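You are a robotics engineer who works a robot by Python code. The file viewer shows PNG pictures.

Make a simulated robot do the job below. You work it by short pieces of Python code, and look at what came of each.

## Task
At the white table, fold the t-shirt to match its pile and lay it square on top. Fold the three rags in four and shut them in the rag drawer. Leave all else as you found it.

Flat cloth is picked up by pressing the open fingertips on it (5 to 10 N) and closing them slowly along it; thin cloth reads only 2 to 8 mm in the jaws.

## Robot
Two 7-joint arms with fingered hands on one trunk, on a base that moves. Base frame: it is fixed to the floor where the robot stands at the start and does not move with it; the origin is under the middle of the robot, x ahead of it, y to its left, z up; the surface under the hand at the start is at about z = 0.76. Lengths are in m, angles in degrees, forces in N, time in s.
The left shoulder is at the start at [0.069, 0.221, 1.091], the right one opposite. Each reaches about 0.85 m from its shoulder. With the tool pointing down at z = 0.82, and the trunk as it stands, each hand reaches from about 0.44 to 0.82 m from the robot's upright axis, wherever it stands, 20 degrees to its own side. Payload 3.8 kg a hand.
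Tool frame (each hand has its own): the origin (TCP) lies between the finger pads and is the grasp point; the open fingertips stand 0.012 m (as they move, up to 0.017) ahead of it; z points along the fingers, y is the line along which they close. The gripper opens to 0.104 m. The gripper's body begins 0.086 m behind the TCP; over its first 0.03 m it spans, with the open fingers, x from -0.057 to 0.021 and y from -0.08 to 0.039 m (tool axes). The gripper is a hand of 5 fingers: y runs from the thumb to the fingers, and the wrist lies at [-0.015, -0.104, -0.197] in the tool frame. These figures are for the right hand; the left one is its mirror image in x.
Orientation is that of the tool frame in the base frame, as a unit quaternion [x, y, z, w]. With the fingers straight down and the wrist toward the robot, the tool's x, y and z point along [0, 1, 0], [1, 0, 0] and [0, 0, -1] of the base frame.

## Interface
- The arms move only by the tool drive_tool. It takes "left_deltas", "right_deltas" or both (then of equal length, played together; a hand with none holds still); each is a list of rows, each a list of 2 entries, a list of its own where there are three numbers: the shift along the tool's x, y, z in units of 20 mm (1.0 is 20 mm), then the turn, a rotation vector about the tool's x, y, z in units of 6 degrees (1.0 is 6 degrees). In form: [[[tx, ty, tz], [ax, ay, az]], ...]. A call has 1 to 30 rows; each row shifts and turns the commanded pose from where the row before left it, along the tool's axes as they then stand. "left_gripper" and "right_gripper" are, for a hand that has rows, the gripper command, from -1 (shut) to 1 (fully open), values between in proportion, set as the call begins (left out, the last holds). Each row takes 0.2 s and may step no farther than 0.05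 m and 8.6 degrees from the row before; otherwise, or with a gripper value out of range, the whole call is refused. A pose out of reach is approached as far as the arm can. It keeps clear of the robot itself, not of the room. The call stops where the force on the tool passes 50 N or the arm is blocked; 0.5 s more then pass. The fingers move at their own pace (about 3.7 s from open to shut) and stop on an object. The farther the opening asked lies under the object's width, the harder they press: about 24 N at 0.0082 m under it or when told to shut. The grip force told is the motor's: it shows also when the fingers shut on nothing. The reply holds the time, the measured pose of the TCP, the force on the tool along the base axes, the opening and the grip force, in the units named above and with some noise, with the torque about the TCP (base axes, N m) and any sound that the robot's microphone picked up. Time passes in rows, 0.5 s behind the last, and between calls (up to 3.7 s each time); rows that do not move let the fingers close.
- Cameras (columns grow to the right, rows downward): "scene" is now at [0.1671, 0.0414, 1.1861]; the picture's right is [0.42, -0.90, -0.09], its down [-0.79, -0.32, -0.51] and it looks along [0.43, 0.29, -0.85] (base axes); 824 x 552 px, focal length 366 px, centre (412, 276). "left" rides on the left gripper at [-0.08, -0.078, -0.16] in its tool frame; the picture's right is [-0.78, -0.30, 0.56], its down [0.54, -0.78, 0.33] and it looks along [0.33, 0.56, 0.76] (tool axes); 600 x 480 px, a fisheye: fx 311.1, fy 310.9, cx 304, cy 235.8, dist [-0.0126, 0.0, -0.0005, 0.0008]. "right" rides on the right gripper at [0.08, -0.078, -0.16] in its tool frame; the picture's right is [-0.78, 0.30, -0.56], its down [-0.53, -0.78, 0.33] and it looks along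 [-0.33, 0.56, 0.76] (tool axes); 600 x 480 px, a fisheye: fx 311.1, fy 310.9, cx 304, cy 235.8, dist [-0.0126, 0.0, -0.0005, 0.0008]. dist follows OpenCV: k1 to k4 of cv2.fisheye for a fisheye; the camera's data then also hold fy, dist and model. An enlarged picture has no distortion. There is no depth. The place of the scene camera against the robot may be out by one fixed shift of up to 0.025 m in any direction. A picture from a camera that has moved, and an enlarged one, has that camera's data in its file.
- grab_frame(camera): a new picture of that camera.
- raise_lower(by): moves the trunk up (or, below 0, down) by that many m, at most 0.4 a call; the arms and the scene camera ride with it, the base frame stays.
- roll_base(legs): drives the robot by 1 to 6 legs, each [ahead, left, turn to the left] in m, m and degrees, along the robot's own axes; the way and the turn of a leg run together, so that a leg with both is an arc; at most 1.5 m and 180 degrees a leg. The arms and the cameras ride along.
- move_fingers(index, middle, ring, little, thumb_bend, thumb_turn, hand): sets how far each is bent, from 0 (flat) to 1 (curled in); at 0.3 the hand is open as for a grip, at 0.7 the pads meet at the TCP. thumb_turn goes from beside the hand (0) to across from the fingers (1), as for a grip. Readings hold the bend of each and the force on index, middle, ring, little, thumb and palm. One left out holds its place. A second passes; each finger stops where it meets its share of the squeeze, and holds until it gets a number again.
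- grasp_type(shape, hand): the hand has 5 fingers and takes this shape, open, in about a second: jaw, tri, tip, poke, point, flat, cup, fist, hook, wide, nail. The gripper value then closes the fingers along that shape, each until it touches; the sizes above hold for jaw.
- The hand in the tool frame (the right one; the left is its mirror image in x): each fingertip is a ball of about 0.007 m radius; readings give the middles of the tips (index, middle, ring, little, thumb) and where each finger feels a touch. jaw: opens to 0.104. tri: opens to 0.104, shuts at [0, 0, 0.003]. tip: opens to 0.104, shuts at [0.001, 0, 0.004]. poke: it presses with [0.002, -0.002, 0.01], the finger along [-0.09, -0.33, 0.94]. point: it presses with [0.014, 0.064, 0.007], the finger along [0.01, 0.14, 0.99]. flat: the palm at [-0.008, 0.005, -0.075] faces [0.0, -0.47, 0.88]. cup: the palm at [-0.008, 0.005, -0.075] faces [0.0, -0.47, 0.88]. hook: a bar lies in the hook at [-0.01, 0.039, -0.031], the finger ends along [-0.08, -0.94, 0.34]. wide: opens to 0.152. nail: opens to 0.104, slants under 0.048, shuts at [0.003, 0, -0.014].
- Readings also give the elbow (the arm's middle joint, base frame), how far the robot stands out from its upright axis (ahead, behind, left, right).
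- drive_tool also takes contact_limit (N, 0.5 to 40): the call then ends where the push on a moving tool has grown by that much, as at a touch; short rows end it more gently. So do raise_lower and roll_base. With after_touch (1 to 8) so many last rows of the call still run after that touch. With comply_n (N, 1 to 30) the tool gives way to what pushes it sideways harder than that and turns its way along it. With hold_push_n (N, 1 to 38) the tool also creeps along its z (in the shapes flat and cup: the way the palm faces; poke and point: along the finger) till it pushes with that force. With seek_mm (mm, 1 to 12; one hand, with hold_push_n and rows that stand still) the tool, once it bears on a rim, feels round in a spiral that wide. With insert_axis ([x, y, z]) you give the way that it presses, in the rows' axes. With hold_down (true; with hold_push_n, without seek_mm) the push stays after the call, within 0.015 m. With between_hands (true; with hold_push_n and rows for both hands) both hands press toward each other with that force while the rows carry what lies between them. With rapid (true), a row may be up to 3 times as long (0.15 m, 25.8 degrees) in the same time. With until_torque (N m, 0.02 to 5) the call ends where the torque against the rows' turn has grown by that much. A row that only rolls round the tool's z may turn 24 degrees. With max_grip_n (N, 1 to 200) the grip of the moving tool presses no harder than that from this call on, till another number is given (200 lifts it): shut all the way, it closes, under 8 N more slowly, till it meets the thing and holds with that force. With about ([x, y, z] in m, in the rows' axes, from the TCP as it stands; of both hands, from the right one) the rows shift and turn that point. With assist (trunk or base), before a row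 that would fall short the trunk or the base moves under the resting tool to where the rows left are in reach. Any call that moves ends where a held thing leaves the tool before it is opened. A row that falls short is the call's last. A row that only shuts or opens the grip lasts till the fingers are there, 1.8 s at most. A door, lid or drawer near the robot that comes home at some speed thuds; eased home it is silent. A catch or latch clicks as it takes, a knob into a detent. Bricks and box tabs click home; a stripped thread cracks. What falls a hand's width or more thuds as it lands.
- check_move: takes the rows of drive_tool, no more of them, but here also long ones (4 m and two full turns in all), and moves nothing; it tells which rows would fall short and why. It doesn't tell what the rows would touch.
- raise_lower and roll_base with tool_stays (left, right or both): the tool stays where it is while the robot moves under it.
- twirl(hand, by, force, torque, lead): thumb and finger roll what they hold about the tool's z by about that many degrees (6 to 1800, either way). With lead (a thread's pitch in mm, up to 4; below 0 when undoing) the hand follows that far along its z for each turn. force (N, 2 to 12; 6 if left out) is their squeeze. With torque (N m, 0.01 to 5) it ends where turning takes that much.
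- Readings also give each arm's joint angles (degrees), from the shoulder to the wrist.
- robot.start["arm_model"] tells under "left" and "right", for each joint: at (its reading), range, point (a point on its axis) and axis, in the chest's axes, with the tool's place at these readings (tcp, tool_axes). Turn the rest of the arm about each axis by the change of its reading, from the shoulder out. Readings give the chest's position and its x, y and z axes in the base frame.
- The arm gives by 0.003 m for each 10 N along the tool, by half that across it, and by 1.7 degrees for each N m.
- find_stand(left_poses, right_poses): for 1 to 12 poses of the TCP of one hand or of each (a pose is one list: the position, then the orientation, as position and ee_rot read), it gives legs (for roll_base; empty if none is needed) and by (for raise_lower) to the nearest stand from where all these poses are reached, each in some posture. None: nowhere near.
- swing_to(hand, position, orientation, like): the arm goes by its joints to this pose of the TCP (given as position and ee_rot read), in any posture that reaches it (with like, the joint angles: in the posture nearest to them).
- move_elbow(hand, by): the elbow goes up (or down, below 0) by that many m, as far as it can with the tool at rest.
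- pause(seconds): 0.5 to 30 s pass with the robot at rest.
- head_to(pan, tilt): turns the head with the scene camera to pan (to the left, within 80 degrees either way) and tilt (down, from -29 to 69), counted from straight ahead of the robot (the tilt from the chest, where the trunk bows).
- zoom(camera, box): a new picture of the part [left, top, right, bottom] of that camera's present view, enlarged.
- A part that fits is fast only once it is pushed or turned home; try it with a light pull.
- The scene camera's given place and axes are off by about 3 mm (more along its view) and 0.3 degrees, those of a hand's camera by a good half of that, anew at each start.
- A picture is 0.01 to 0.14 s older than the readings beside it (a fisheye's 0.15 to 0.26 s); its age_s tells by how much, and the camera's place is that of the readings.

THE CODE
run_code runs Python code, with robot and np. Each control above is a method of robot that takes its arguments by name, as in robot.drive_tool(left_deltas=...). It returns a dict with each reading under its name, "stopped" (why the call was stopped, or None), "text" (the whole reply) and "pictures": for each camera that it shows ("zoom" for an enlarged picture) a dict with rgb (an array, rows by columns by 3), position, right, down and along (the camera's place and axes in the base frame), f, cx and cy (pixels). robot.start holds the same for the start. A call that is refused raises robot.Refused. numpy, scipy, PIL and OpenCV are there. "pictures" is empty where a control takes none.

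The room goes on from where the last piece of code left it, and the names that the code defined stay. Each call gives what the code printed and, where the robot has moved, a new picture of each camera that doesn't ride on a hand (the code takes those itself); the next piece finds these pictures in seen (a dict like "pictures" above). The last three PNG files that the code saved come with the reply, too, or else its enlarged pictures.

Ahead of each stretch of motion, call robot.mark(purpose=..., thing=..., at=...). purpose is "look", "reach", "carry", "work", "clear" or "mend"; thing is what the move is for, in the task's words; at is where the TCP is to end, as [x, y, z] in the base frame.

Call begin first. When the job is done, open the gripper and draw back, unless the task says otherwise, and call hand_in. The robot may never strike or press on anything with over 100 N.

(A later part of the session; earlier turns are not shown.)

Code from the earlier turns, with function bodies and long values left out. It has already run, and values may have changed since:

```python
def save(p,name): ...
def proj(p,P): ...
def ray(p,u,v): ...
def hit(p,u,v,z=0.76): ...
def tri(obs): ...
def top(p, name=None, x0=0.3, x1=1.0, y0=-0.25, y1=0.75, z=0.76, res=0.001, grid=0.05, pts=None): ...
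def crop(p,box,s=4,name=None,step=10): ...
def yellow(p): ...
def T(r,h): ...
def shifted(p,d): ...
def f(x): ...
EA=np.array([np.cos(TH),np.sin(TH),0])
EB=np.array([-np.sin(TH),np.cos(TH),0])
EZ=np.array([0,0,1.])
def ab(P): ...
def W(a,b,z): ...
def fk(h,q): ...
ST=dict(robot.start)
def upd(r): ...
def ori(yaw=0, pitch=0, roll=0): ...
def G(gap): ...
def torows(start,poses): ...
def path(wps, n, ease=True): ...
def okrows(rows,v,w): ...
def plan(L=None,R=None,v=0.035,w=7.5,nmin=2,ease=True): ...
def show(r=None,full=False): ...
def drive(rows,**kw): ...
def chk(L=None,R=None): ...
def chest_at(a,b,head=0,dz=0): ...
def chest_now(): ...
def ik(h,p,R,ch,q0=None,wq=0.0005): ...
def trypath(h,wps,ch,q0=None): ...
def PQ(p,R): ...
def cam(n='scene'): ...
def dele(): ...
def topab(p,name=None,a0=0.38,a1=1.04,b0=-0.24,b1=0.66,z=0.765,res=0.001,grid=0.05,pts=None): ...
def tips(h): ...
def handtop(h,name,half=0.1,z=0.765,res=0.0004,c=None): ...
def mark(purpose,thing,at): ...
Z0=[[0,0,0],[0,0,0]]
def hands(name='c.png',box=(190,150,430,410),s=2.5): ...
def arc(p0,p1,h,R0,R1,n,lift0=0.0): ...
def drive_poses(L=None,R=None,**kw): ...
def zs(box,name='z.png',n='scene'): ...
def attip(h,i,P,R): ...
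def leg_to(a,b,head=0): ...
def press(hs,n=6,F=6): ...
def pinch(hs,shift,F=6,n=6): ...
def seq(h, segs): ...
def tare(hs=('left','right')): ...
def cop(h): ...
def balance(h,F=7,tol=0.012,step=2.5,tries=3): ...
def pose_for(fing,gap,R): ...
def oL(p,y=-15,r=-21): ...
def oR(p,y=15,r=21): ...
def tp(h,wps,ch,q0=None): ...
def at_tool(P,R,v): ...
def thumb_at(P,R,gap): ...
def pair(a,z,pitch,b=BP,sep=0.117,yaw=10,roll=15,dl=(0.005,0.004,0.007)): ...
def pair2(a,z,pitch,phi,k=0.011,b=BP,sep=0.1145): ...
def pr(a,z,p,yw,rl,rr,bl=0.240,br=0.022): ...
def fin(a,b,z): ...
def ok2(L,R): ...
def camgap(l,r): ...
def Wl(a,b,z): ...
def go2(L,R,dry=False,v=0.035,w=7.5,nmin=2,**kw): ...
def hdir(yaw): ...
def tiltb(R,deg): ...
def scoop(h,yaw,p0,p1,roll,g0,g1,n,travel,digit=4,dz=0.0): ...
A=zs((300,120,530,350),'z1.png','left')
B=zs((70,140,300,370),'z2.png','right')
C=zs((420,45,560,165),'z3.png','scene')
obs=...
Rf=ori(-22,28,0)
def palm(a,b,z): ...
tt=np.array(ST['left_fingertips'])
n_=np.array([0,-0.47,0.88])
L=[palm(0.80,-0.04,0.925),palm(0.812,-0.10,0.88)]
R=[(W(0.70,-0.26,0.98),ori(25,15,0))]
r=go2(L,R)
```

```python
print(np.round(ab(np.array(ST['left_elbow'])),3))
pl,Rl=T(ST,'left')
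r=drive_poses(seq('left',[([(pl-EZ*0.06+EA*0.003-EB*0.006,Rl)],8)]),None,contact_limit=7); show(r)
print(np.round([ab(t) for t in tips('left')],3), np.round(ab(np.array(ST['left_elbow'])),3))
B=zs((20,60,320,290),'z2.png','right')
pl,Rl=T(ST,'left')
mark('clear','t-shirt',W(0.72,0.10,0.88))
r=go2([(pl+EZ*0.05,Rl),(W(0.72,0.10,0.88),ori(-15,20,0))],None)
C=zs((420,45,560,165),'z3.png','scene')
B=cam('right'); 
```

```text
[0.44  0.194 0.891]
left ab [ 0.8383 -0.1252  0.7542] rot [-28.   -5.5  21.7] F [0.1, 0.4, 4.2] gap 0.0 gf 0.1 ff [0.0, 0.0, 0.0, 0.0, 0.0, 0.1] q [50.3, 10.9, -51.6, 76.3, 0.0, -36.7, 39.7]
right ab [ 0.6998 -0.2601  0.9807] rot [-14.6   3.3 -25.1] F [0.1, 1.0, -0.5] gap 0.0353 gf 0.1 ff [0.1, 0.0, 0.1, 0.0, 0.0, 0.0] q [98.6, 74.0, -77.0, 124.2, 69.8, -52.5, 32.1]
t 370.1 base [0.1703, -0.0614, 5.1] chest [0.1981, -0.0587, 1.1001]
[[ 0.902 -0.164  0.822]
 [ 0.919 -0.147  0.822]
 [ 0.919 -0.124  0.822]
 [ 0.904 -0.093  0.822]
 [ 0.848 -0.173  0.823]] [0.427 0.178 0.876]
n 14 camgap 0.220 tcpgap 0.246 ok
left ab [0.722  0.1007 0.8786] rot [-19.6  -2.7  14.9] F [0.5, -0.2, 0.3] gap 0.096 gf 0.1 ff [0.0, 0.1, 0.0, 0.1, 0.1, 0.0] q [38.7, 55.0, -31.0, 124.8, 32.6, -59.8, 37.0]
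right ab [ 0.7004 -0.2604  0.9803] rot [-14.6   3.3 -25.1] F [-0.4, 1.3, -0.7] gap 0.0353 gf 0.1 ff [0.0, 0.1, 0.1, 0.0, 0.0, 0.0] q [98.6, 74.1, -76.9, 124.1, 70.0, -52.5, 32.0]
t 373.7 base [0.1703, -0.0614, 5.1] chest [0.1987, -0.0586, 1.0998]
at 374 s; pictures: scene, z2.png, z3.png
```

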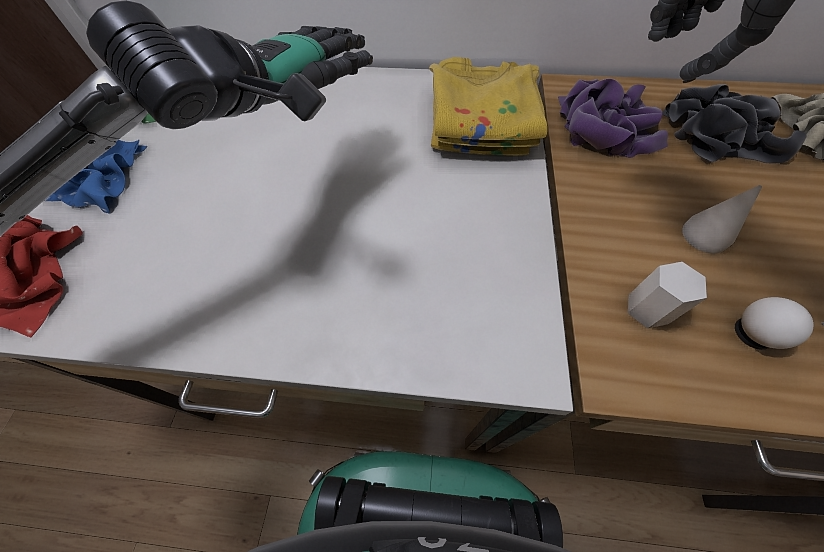

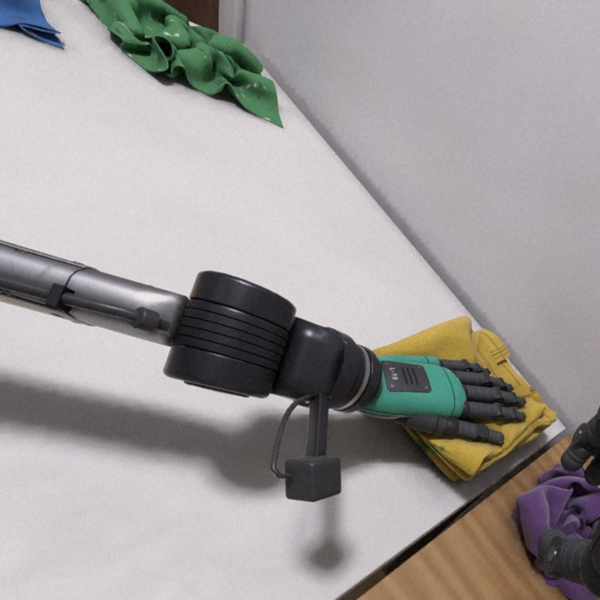

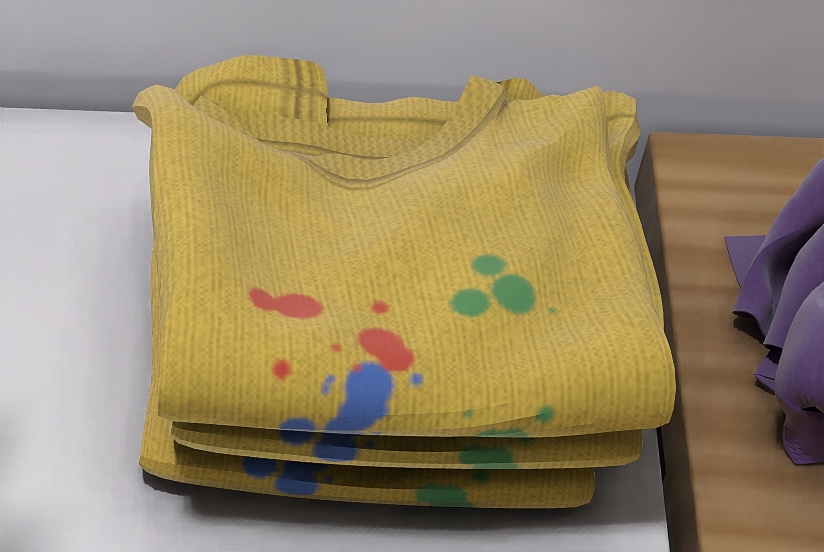

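```python
mark('reach','rags',W(0.70,0.48,0.9))
r=upd(robot.roll_base(legs=[leg_to(0.15,0.30,0)])); show(r)
r=upd(robot.grasp_type(shape='jaw',hand='left')); show(r)
print(np.round(ab(np.array(ST['robot x, y, heading'][:2]+[0])),4))
A=cam('left'); save(A,'l.png'); B=cam('right'); save(B,'r.png')
```

```text
left ab [0.7074 0.4681 0.8783] rot [-19.5  -2.5  15.1] F [-0.1, -0.1, 0.0] gap 0.096 gf 0.0 ff [0.0, 0.0, 0.1, 0.0, 0.1, 0.1] q [38.9, 54.9, -31.1, 124.9, 32.4, -60.0, 37.0]
right ab [0.6852 0.1074 0.9802] rot [-14.6   3.3 -25. ] F [0.0, 0.9, -0.6] gap 0.0353 gf 0.0 ff [0.0, 0.1, 0.1, 0.0, 0.0, 0.1] q [98.6, 74.1, -76.9, 124.1, 69.9, -52.5, 32.0]
t 376.6 base [0.1207, 0.3055, 4.7] chest [0.1519, 0.3081, 1.0999]
left ab [0.7074 0.4676 0.8785] rot [-19.5  -2.5  15.1] F [-0.2, 0.0, 0.1] gap 0.0973 gf 0.0 ff [0.1, 0.1, 0.1, 0.0, 0.1, 0.1] q [38.9, 54.9, -31.1, 124.9, 32.4, -60.0, 37.0]
right ab [0.6853 0.1066 0.9802] rot [-14.6   3.3 -25. ] F [-0.1, 1.1, -0.6] gap 0.0353 gf 0.0 ff [0.1, 0.0, 0.1, 0.0, 0.0, 0.1] q [98.6, 74.1, -76.9, 124.1, 69.9, -52.5, 32.0]
t 377.5 base [0.1207, 0.3054, 4.7] chest [0.1521, 0.3073, 1.0996]
[0.1469 0.2937 0.    ]
at 378 s; pictures: scene, l.png, r.png
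```

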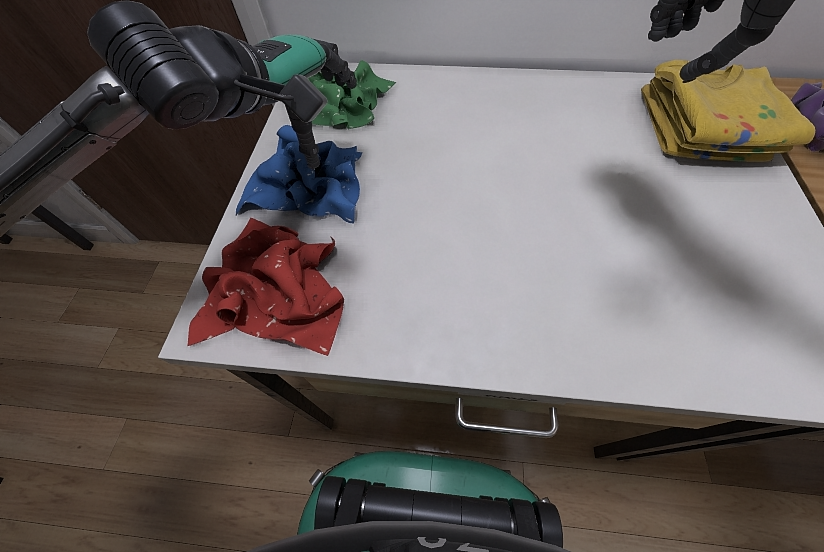

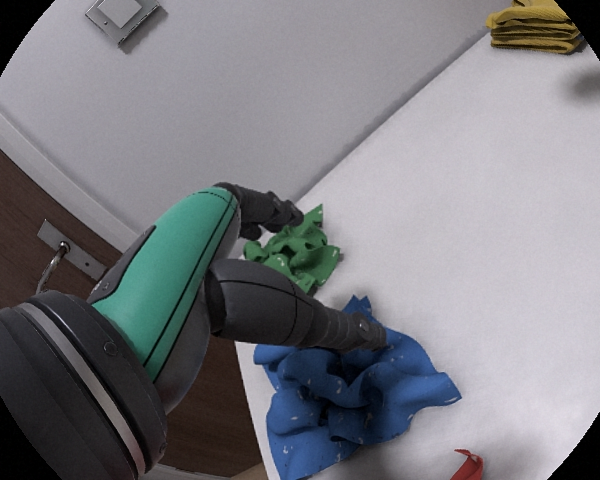

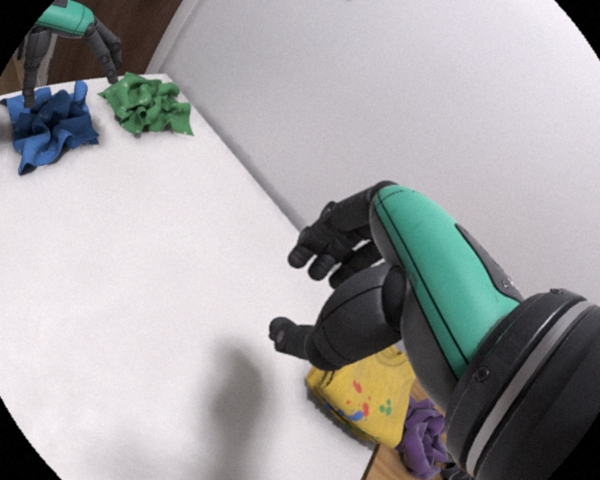

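```python
C=zs((165,200,385,370),'z1.png','scene'); topab(C,'t1.png',0.40,0.68,0.38,0.68,0.765,0.0003,0.02)
D=zs((215,105,385,235),'z2.png','scene')
```

```text
at 381 s; pictures: z1.png, t1.png, z2.png
```

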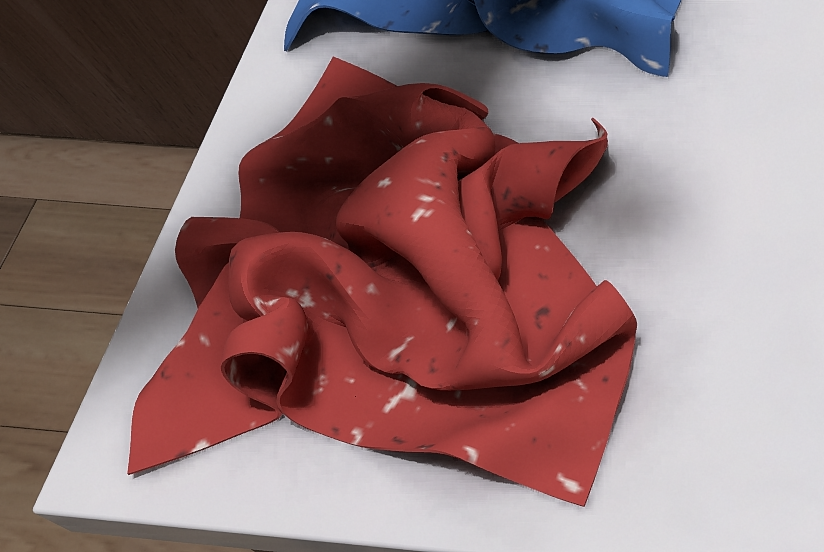

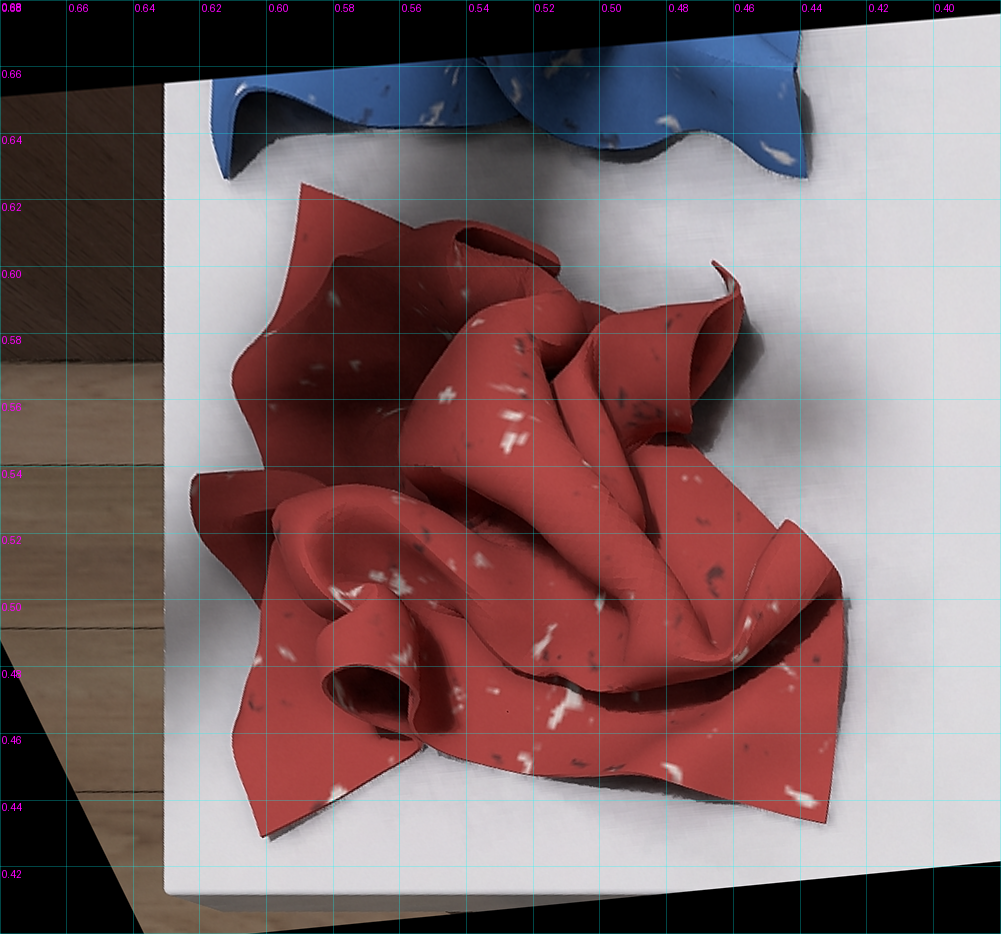

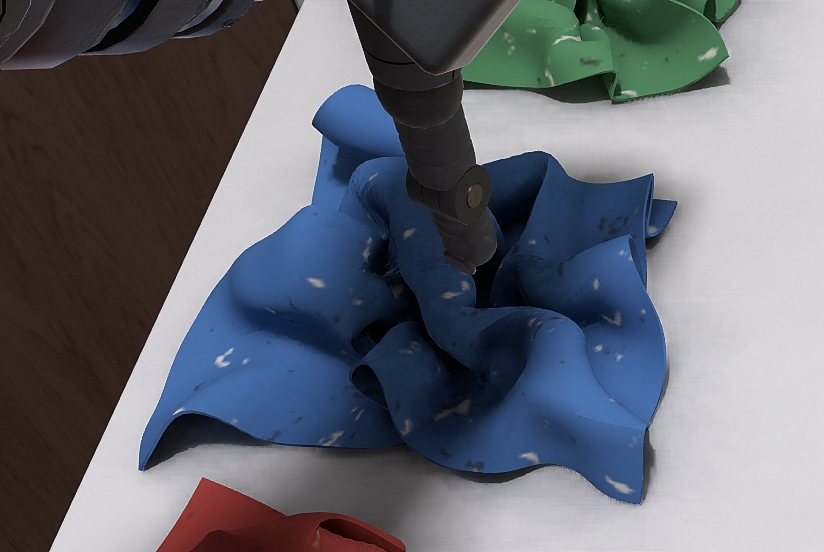

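```python
gp=0.03
Rgl=ori(-32,4,0); Rgr=ori(42,4,0)
gl=thumb_at(Wl(0.617,0.617,0.7655),Rgl,gp); gr=thumb_at(W(0.618,0.431,0.7655),Rgr,gp)
print(ab(gl[0]),ab(gr[0]),camgap(gl,gr))
mark('reach','blue rag',gr[0])
L=[(gl[0]+EZ*0.09+EA*0.01-EB*0.02,ori(-28,8,0)),(gl[0]+EZ*0.04,Rgl)]
R=[(W(0.66,0.30,0.90),ori(35,8,0)),(gr[0]+EZ*0.07-EB*0.02,Rgr),(gr[0]+EZ*0.04,Rgr)]
r=go2(L,R,left_gripper=G(gp),right_gripper=G(gp))
if r:
    hands('c.png',(100,80,520,460),1.8)
    handtop('left','h1.png',0.07,0.770,0.0002); handtop('right','h2.png',0.07,0.765,0.0002)
    print(np.round([ab(t) for t in tips('left')],3)); print(np.round([ab(t) for t in tips('right')],3)); print(np.round(ab(np.array(ST['left_elbow'])),3),np.round(ab(np.array(ST['right_elbow'])),3))
```

```text
[0.64043414 0.61048107 0.77702733] [0.63415384 0.44554499 0.77002733] (np.float64(0.14471697346903073), np.float64(0.1443213558130731))
n 15 camgap 0.145 tcpgap 0.165 ok
left ab [0.6406 0.6106 0.8171] rot [-3.9 -1.2 32.2] F [0.8, -0.3, 0.1] gap 0.0285 gf 0.0 ff [0.0, 0.0, 0.0, 0.1, 0.0, 0.1] q [22.7, 87.9, -24.1, 115.5, 87.6, -38.1, -8.1]
right ab [0.6341 0.4458 0.8091] rot [ -3.8   1.6 -42. ] F [0.2, 0.2, -0.1] gap 0.0312 gf 0.1 ff [0.0, 0.0, 0.1, 0.0, 0.0, 0.0] q [87.9, 13.6, -91.2, 98.1, 44.6, -59.1, 52.3]
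t 384.7 base [0.1207, 0.3054, 4.7] chest [0.1523, 0.3076, 1.0992]
[[0.657 0.594 0.815]
 [0.666 0.608 0.815]
 [0.675 0.622 0.819]
 [0.684 0.634 0.831]
 [0.621 0.623 0.813]]
[[0.647 0.465 0.807]
 [0.658 0.452 0.807]
 [0.669 0.441 0.811]
 [0.681 0.431 0.823]
 [0.617 0.43  0.805]]
[0.249 0.805 1.074] [0.499 0.032 1.02 ]
at 385 s; pictures: scene, c.png, h1.png, h2.png
```

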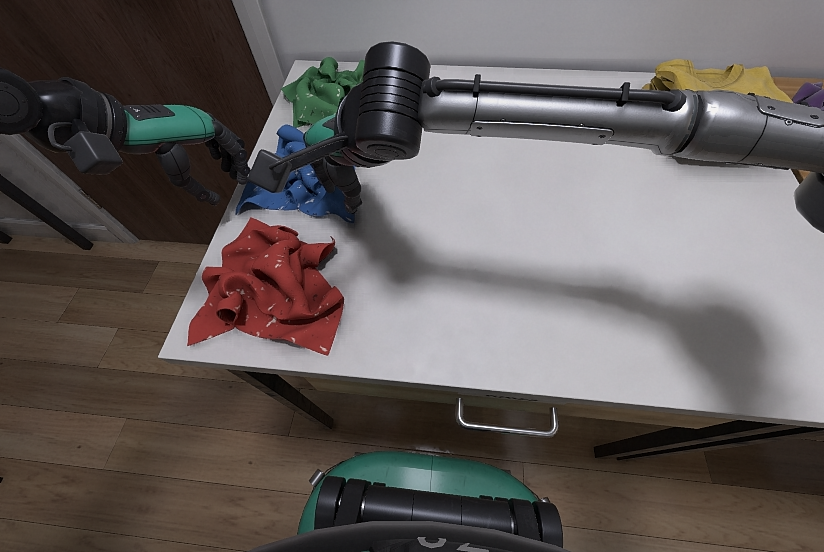

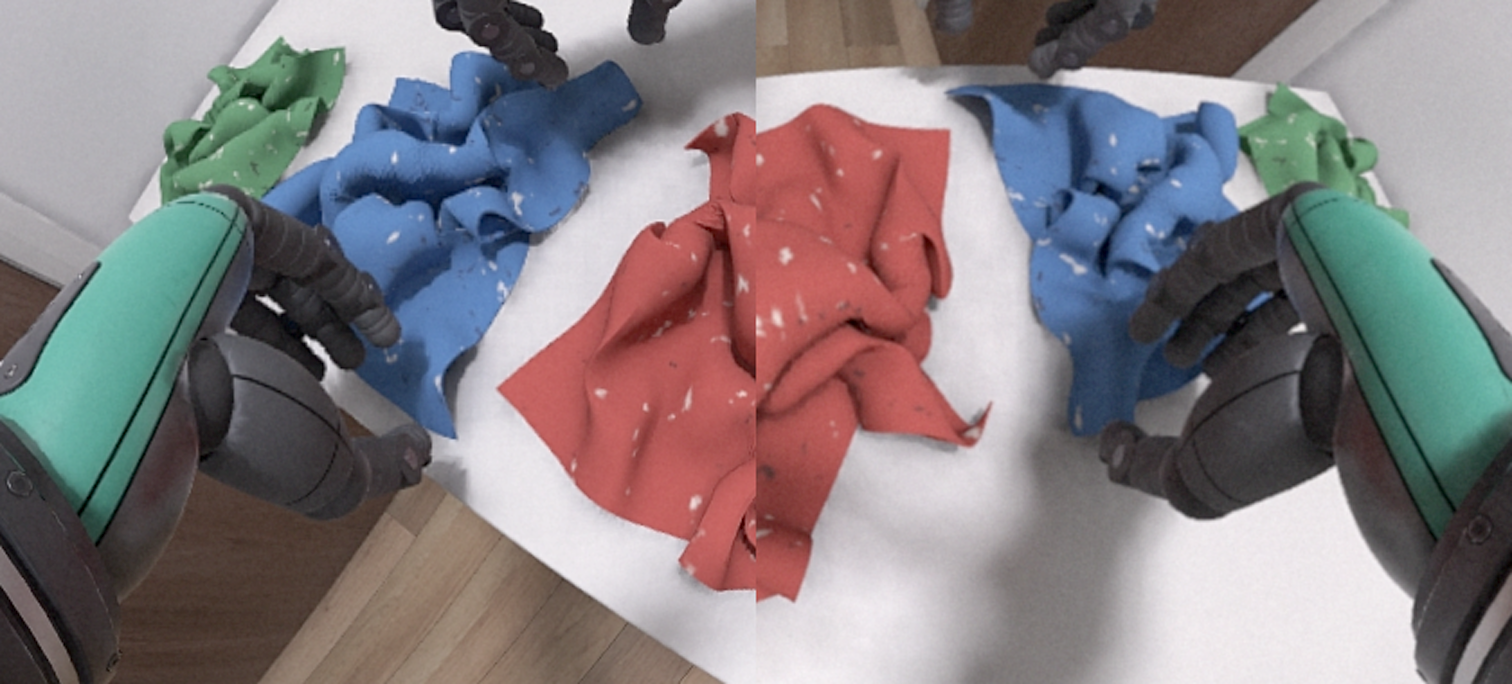

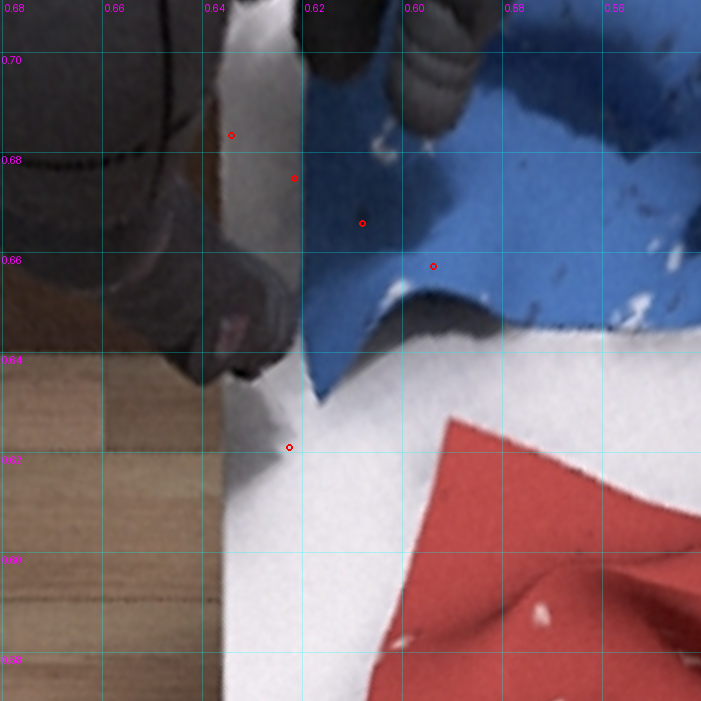

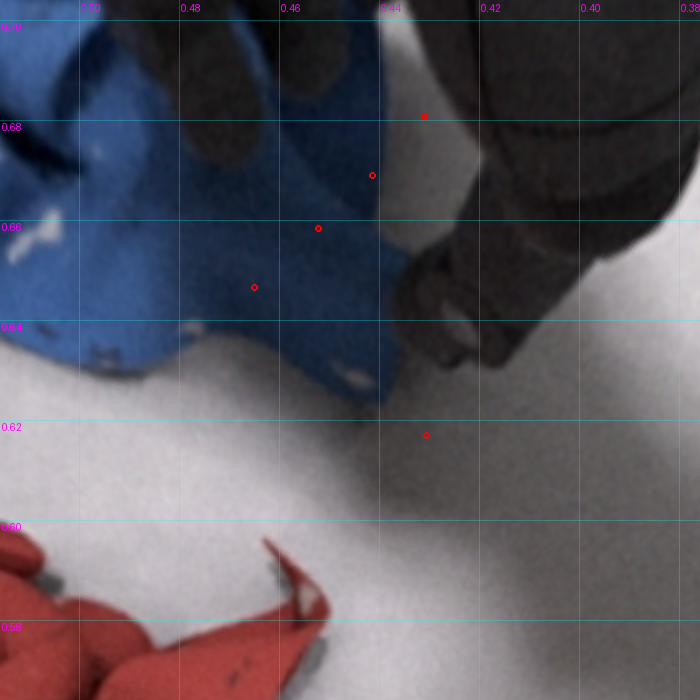

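```python
def corner_grab(yl,yr,dl=(0,0),dr=(0,0),zl=0.7725,zr=0.7665,pt=4,F=3.5,hs=('left','right'),travel=0.027,roll=(0,0)):
    ya={'left':yl,'right':yr}; dd={'left':dl,'right':dr}; zz={'left':zl,'right':zr}; ro={'left':roll[0],'right':roll[1]}
    P={h:None for h in ('left','right')}
    for h in hs:
        p,R=T(ST,h); dz=tips(h)[4][2]-zz[h]-0.001
        q=p+EA*dd[h][0]+EB*dd[h][1]
        P[h]=seq(h,[([(q-EZ*dz*0.5,R),(q-EZ*(dz-0.005),R)],4),([(q-EZ*dz,R)],1)])
    r=drive_poses(P['left'],P['right'])
    r=press(list(hs),3,F); show(r)
    for h in hs: print(h,np.round([ab(t) for t in tips(h)],4).tolist())
    for h in hs:
        g=ST[h+'_finger_gap']; s=scoop(h,ya[h],pt,pt+4,ro[h],g,0.003,5,travel); P[h]=s+[s[-1]]*2
    r=drive_poses(P['left'],P['right'],hold_push_n=F,max_grip_n=10,**{h+'_gripper':-1 for h in hs}); show(r)
corner_grab(-32,42,dl=(0,-0.002),dr=(0,0.002))
hands('c0.png',(180,200,400,400),3.2)
pl,Rl=T(ST,'left'); pr_,Rr=T(ST,'right')
mark('work','blue rag',W(0.5,0.14,1.08))
r=go2([(pl+EZ*0.05+EA*0.008,Rl)],[(pr_+EZ*0.05+EA*0.008-EB*0.015,Rr)],nmin=4)
hands('c.png',(100,80,520,460),1.8)
```

```text
left ab [0.6403 0.6086 0.7785] rot [-3.9 -1.  32.2] F [0.7, 0.1, 2.5] gap 0.0293 gf 0.0 ff [0.1, 0.0, 0.1, 0.0, 2.6, 0.1] q [21.1, 82.8, -26.4, 113.0, 82.2, -36.6, -8.5]
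right ab [0.6341 0.4477 0.7718] rot [ -3.8   1.6 -42. ] F [-0.4, -0.1, 4.3] gap 0.0314 gf 0.0 ff [0.0, 0.1, 0.0, 0.0, 4.7, 0.1] q [84.7, 12.6, -94.0, 95.0, 40.7, -55.5, 53.5]
t 387.0 base [0.1207, 0.3054, 4.7] chest [0.1513, 0.307, 1.0996]
left [[0.657, 0.592, 0.7763], [0.6656, 0.6061, 0.7768], [0.6746, 0.6197, 0.7801], [0.6832, 0.6322, 0.7926], [0.6207, 0.6207, 0.7743]]
right [[0.6467, 0.4669, 0.77], [0.6585, 0.4541, 0.7692], [0.6691, 0.4432, 0.7736], [0.6807, 0.4329, 0.7858], [0.6171, 0.4324, 0.7674]]
left ab [0.6503 0.601  0.7789] rot [-7.9 -2.5 31.6] F [-0.7, 0.3, 2.7] gap 0.0 gf 9.6 ff [0.1, 0.1, 0.0, 0.1, 0.1, 0.0] q [19.9, 82.2, -26.4, 112.8, 82.1, -31.6, -8.9]
right ab [0.6428 0.456  0.773 ] rot [ -7.7   2.9 -41.9] F [1.0, 1.5, 4.8] gap 0.0 gf 9.6 ff [0.0, 0.0, 0.1, 0.1, 4.8, 0.1] q [83.4, 12.4, -93.8, 94.7, 35.3, -53.4, 55.9]
t 388.9 base [0.1207, 0.3055, 4.7] chest [0.1514, 0.3071, 1.0995]
n 4 camgap 0.140 tcpgap 0.148 ok
left ab [0.6589 0.6018 0.8277] rot [-8.  -2.3 31.6] F [0.3, -0.6, 0.2] gap 0.0 gf 2.7 ff [0.0, 0.0, 0.0, 0.1, 0.1, 0.0] q [23.5, 84.6, -23.0, 114.4, 86.4, -37.1, -8.1]
right ab [0.6513 0.44   0.8207] rot [ -7.5   2.7 -41.9] F [-0.3, 0.6, -0.3] gap 0.0 gf 2.8 ff [0.0, 0.0, 0.0, 0.0, 0.0, 0.0] q [87.4, 15.9, -90.0, 98.9, 41.7, -56.6, 52.2]
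t 390.4 base [0.1206, 0.3054, 4.7] chest [0.152, 0.3075, 1.0995]
at 391 s; pictures: scene, c0.png, c.png
```

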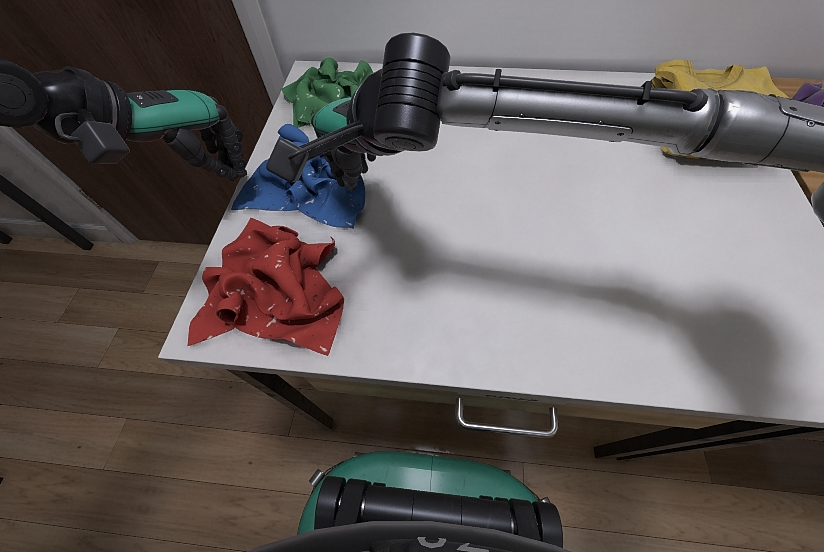

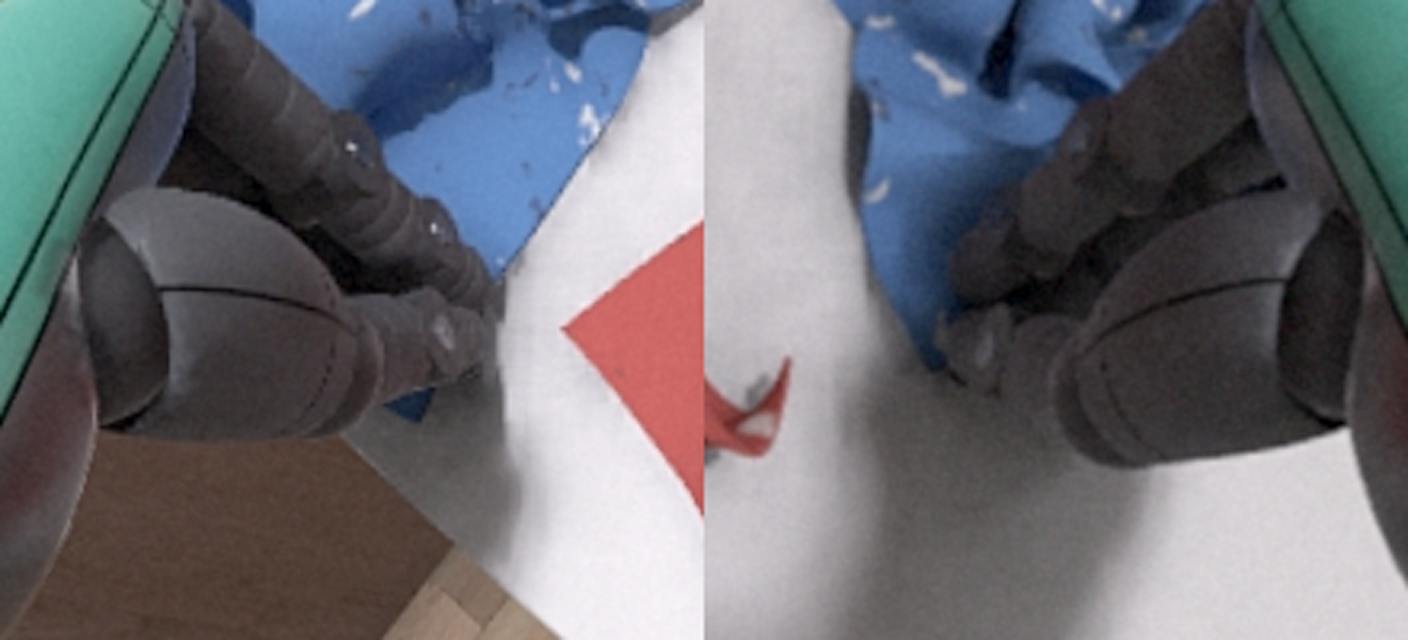

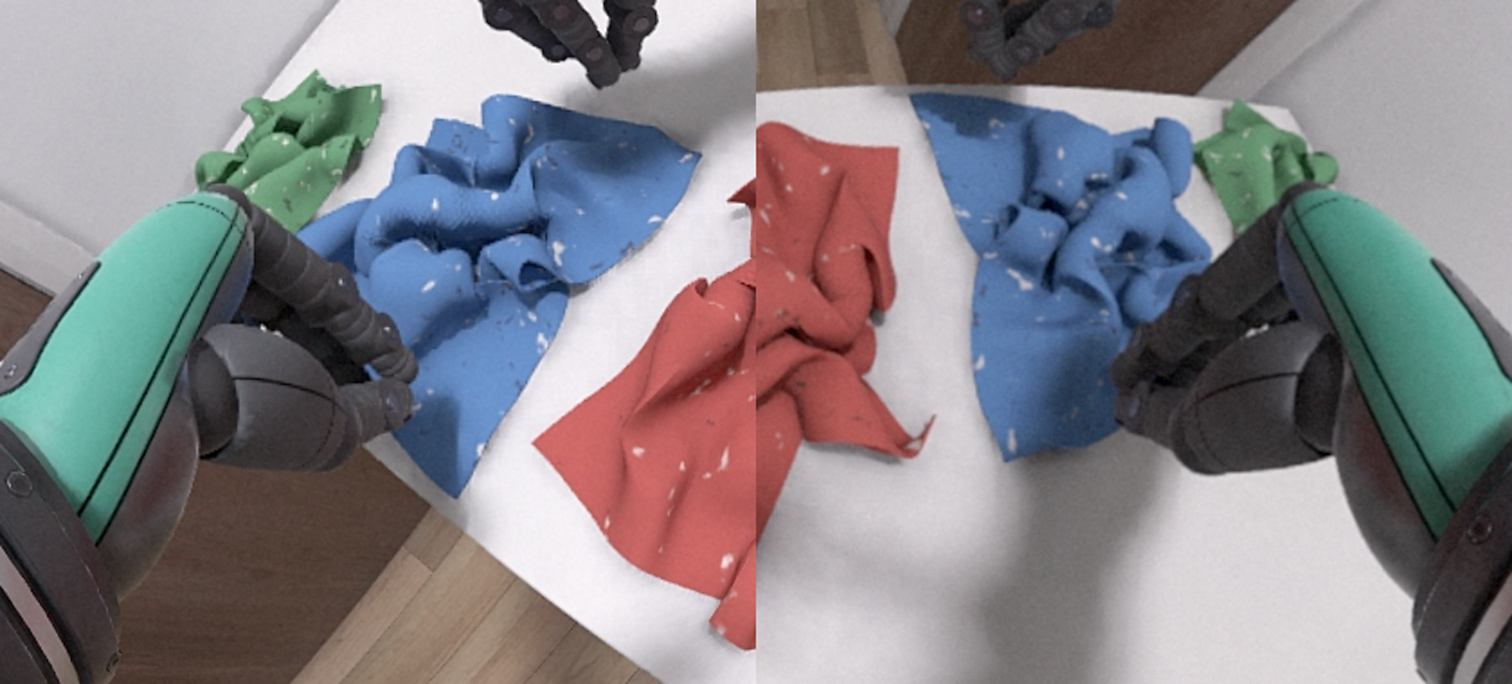

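```python
handtop('left','h1.png',0.07,0.772,0.0002,c=(0.645,0.60)); handtop('right','h2.png',0.07,0.766,0.0002,c=(0.64,0.455))
```

```text
at 393 s; pictures: h1.png, h2.png
```

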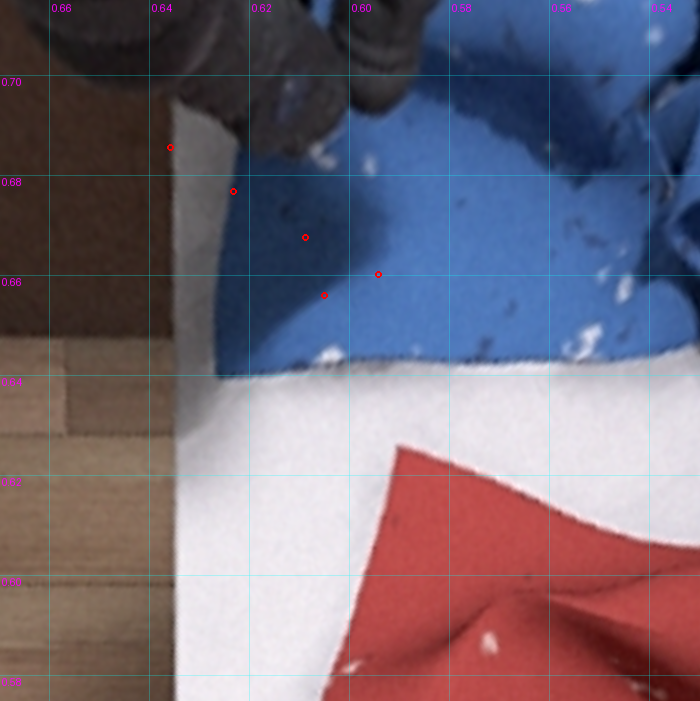

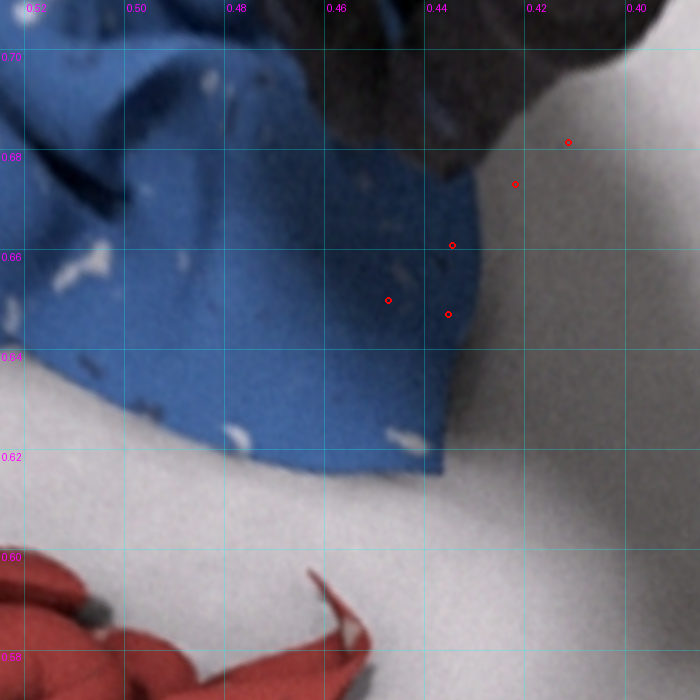

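```python
gp=0.024
mark('mend','blue rag',W(0.635,0.456,0.772))
gl=thumb_at(W(0.6465,0.6195,0.776),ori(-42,1,0),gp); gr=thumb_at(W(0.6215,0.443,0.769),ori(42,1,0),gp)
Lp=seq('left',[([(gl[0]+EZ*0.02,gl[1])],5),([gl],3)]); Rp=seq('right',[([(gr[0]+EZ*0.02,gr[1])],5),([gr],3)])
r=drive_poses(Lp,Rp,left_gripper=G(gp),right_gripper=G(gp)); show(r)
r=press(['left','right'],3,6.5); show(r)
for h in ('left','right'): print(h,np.round([ab(t) for t in tips(h)],4).tolist())
hands('c0.png',(180,200,400,400),3.2)
```

```text
left ab [0.6608 0.6068 0.7789] rot [-0.6 -0.4 42.3] F [0.4, -0.2, 0.3] gap 0.0243 gf 0.0 ff [0.1, 0.0, 0.1, 0.0, 0.0, 0.0] q [30.7, 70.9, -27.0, 103.7, 86.7, -52.9, -26.2]
right ab [0.6361 0.4564 0.7725] rot [ -1.1   0.4 -41.9] F [-0.3, 0.5, -0.3] gap 0.0232 gf 0.1 ff [0.0, 0.0, 0.0, 0.0, 0.0, 0.0] q [85.2, 9.4, -93.1, 91.1, 44.8, -57.6, 50.6]
t 395.1 base [0.1207, 0.3054, 4.7] chest [0.1519, 0.3075, 1.1]
left ab [0.6609 0.6066 0.7774] rot [-0.9 -0.5 42.2] F [-0.5, 0.3, 6.1] gap 0.0245 gf 0.0 ff [0.0, 0.0, 0.0, 0.0, 0.1, 0.0] q [30.5, 70.7, -27.1, 103.4, 86.5, -52.4, -26.4]
right ab [0.6357 0.4565 0.7709] rot [ -1.1   0.4 -41.9] F [-0.7, -0.6, 8.0] gap 0.0236 gf 0.1 ff [0.1, 0.0, 0.1, 0.0, 0.6, 0.0] q [84.9, 9.2, -93.1, 90.7, 44.5, -57.3, 50.5]
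t 395.9 base [0.1206, 0.3054, 4.7] chest [0.1507, 0.3068, 1.1004]
left [[0.6713, 0.5895, 0.7743], [0.6823, 0.6025, 0.7743], [0.6944, 0.6129, 0.7781], [0.7061, 0.6225, 0.7892], [0.6459, 0.6206, 0.7743]]
right [[0.6459, 0.4735, 0.7674], [0.6573, 0.4605, 0.7671], [0.6691, 0.4494, 0.7716], [0.6808, 0.4391, 0.7836], [0.621, 0.4437, 0.7674]]
at 396 s; pictures: scene, c0.png
```

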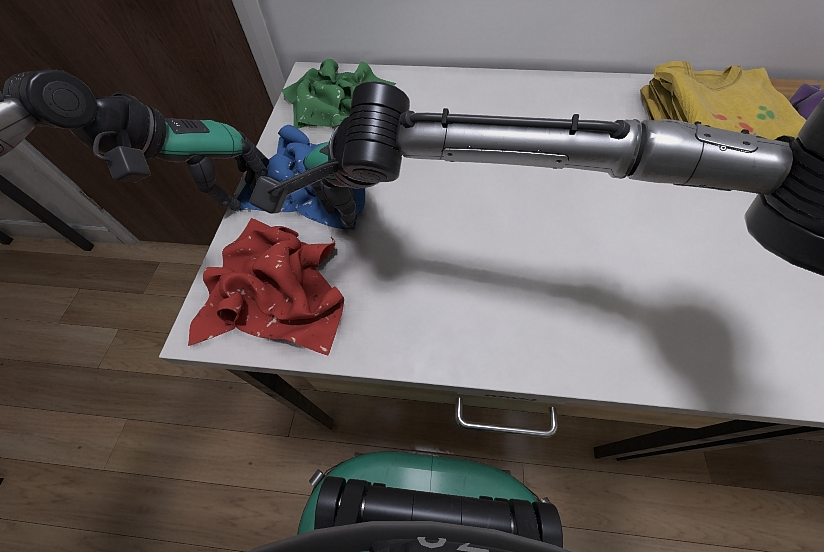

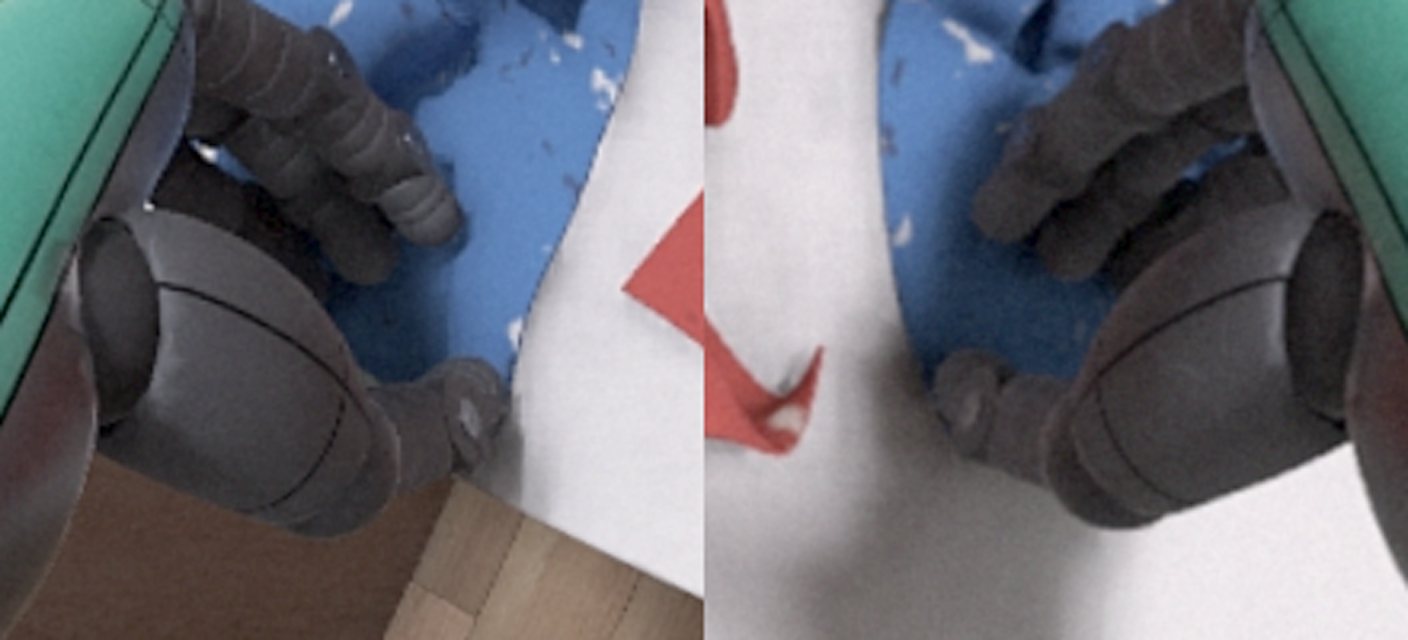

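```python
r=drive({'left_deltas':[Z0]*7,'right_deltas':[Z0]*7},hold_push_n=6.5,max_grip_n=10,left_gripper=-1,right_gripper=-1); show(r)
hands('c0.png',(180,200,400,400),3.2)
pl,Rl=T(ST,'left'); pr_,Rr=T(ST,'right')
mark('work','blue rag',W(0.5,0.14,1.08))
r=go2([(pl+EZ*0.05+EA*0.008,Rl)],[(pr_+EZ*0.05+EA*0.012-EB*0.015,Rr)],nmin=4)
hands('c.png',(100,80,520,460),1.8)
```

```text
left ab [0.6605 0.6062 0.7774] rot [-1.1 -0.5 42.2] F [-0.5, -1.1, 6.5] gap 0.0 gf 9.9 ff [0.1, 0.1, 0.0, 0.1, 0.0, 0.0] q [30.3, 70.8, -27.0, 103.6, 86.5, -52.1, -26.4]
right ab [0.6355 0.4565 0.7715] rot [ -1.3   0.4 -42. ] F [0.1, -0.5, 6.6] gap 0.0 gf 10.2 ff [0.0, 0.1, 0.0, 0.0, 0.0, 0.0] q [84.9, 9.2, -93.1, 90.9, 44.3, -57.4, 50.6]
t 399.3 base [0.1207, 0.3054, 4.7] chest [0.1506, 0.3065, 1.1002]
n 4 camgap 0.145 tcpgap 0.155 ok
left ab [0.6692 0.6066 0.8235] rot [-0.8 -0.4 42.2] F [0.7, -0.2, 0.0] gap 0.0 gf 2.7 ff [0.0, 0.0, 0.1, 0.0, 0.0, 0.1] q [35.5, 71.1, -25.2, 104.5, 87.8, -58.7, -24.0]
right ab [0.6476 0.4413 0.8177] rot [ -1.1   0.4 -42. ] F [-0.2, 0.4, -0.3] gap 0.0 gf 9.8 ff [0.0, 0.0, 0.0, 0.0, 0.0, 0.0] q [88.5, 12.4, -89.0, 94.1, 50.1, -60.8, 46.9]
t 400.7 base [0.1207, 0.3054, 4.7] chest [0.1521, 0.3074, 1.1]
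at 401 s; pictures: scene, c0.png, c.png
```

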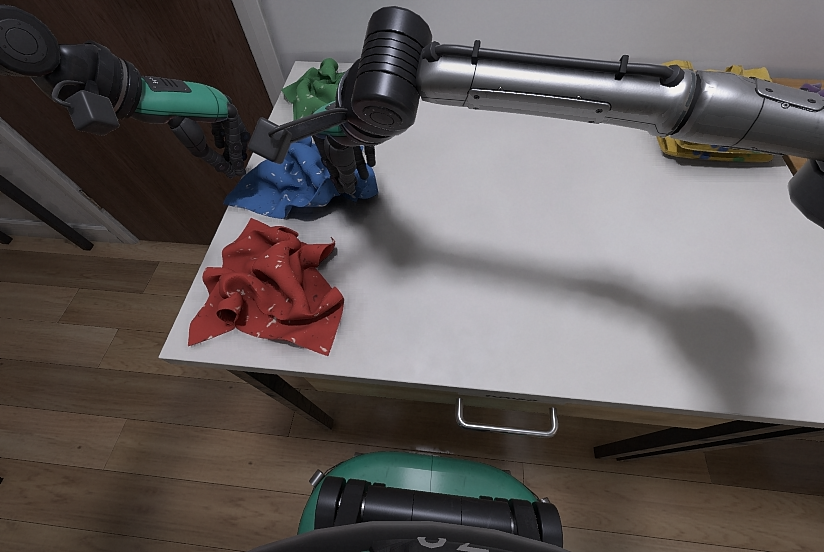

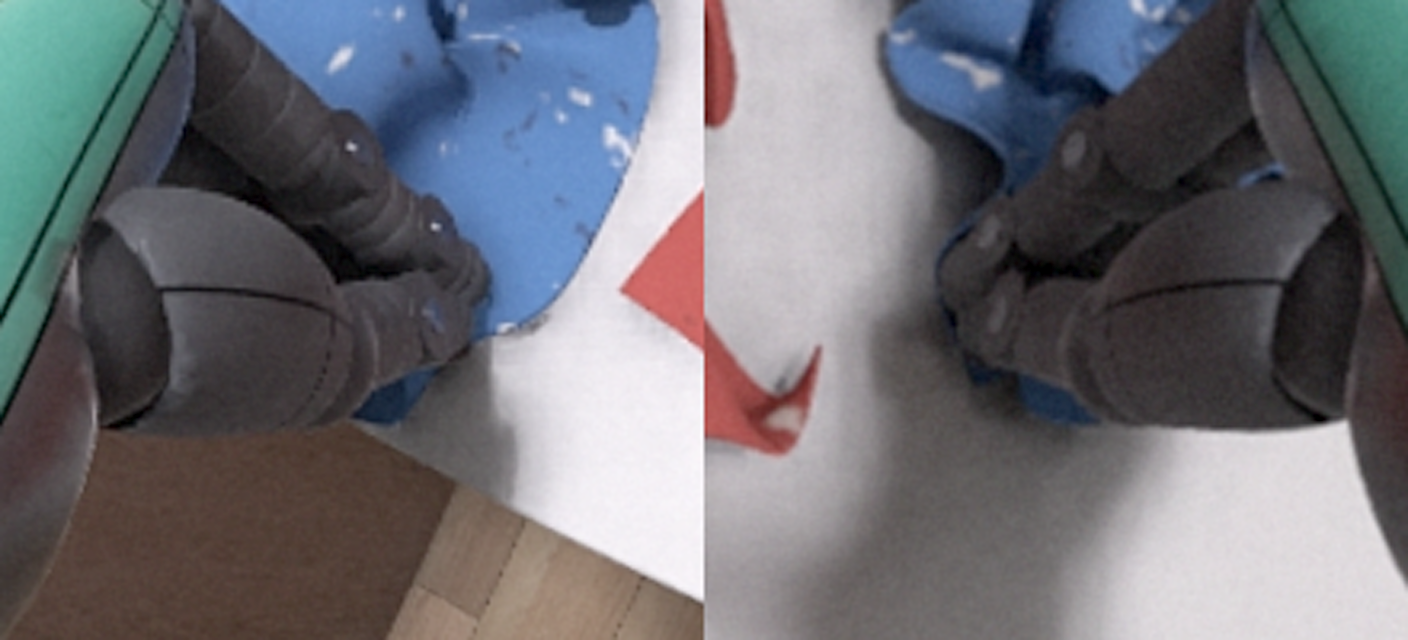

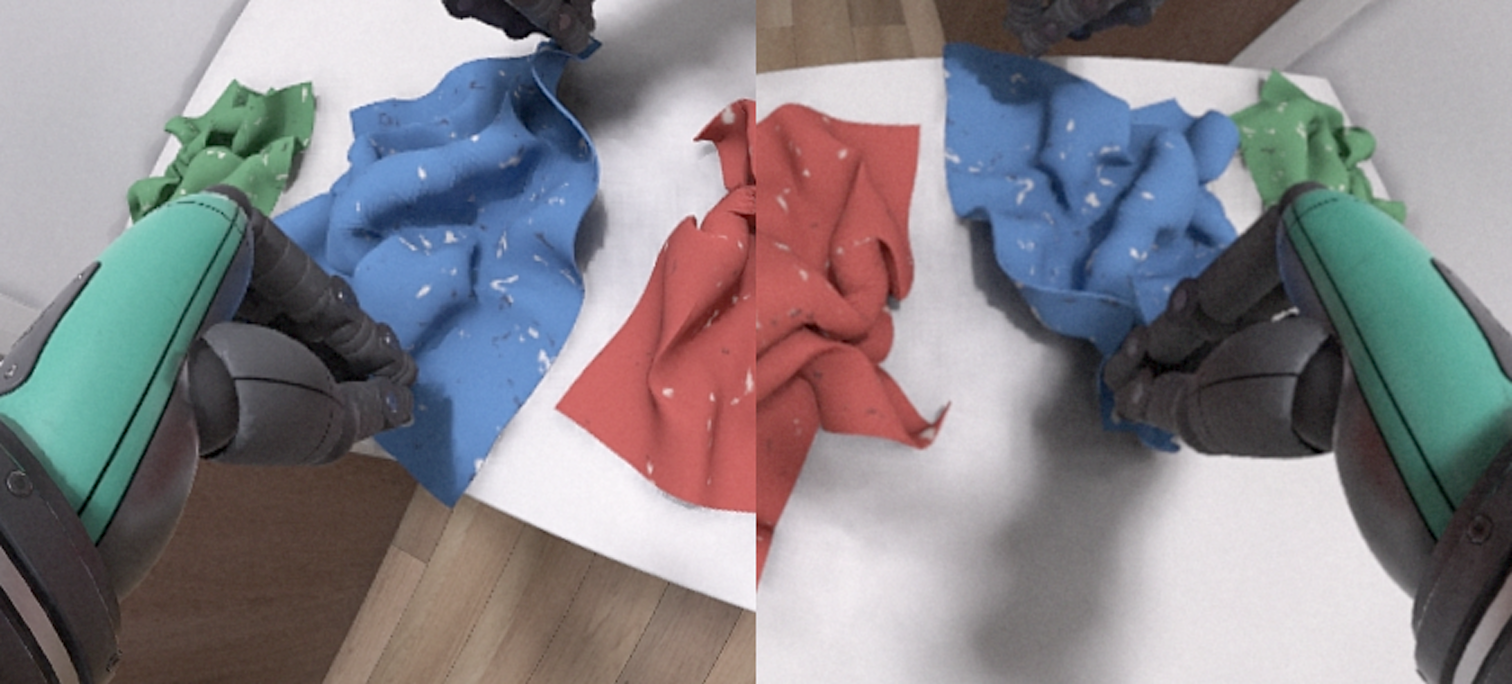

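```python
handtop('left','h1.png',0.07,0.772,0.0002,c=(0.655,0.60))
A=zs((350,60,520,200),'z1.png','left')
```

```text
at 403 s; pictures: h1.png, z1.png
```

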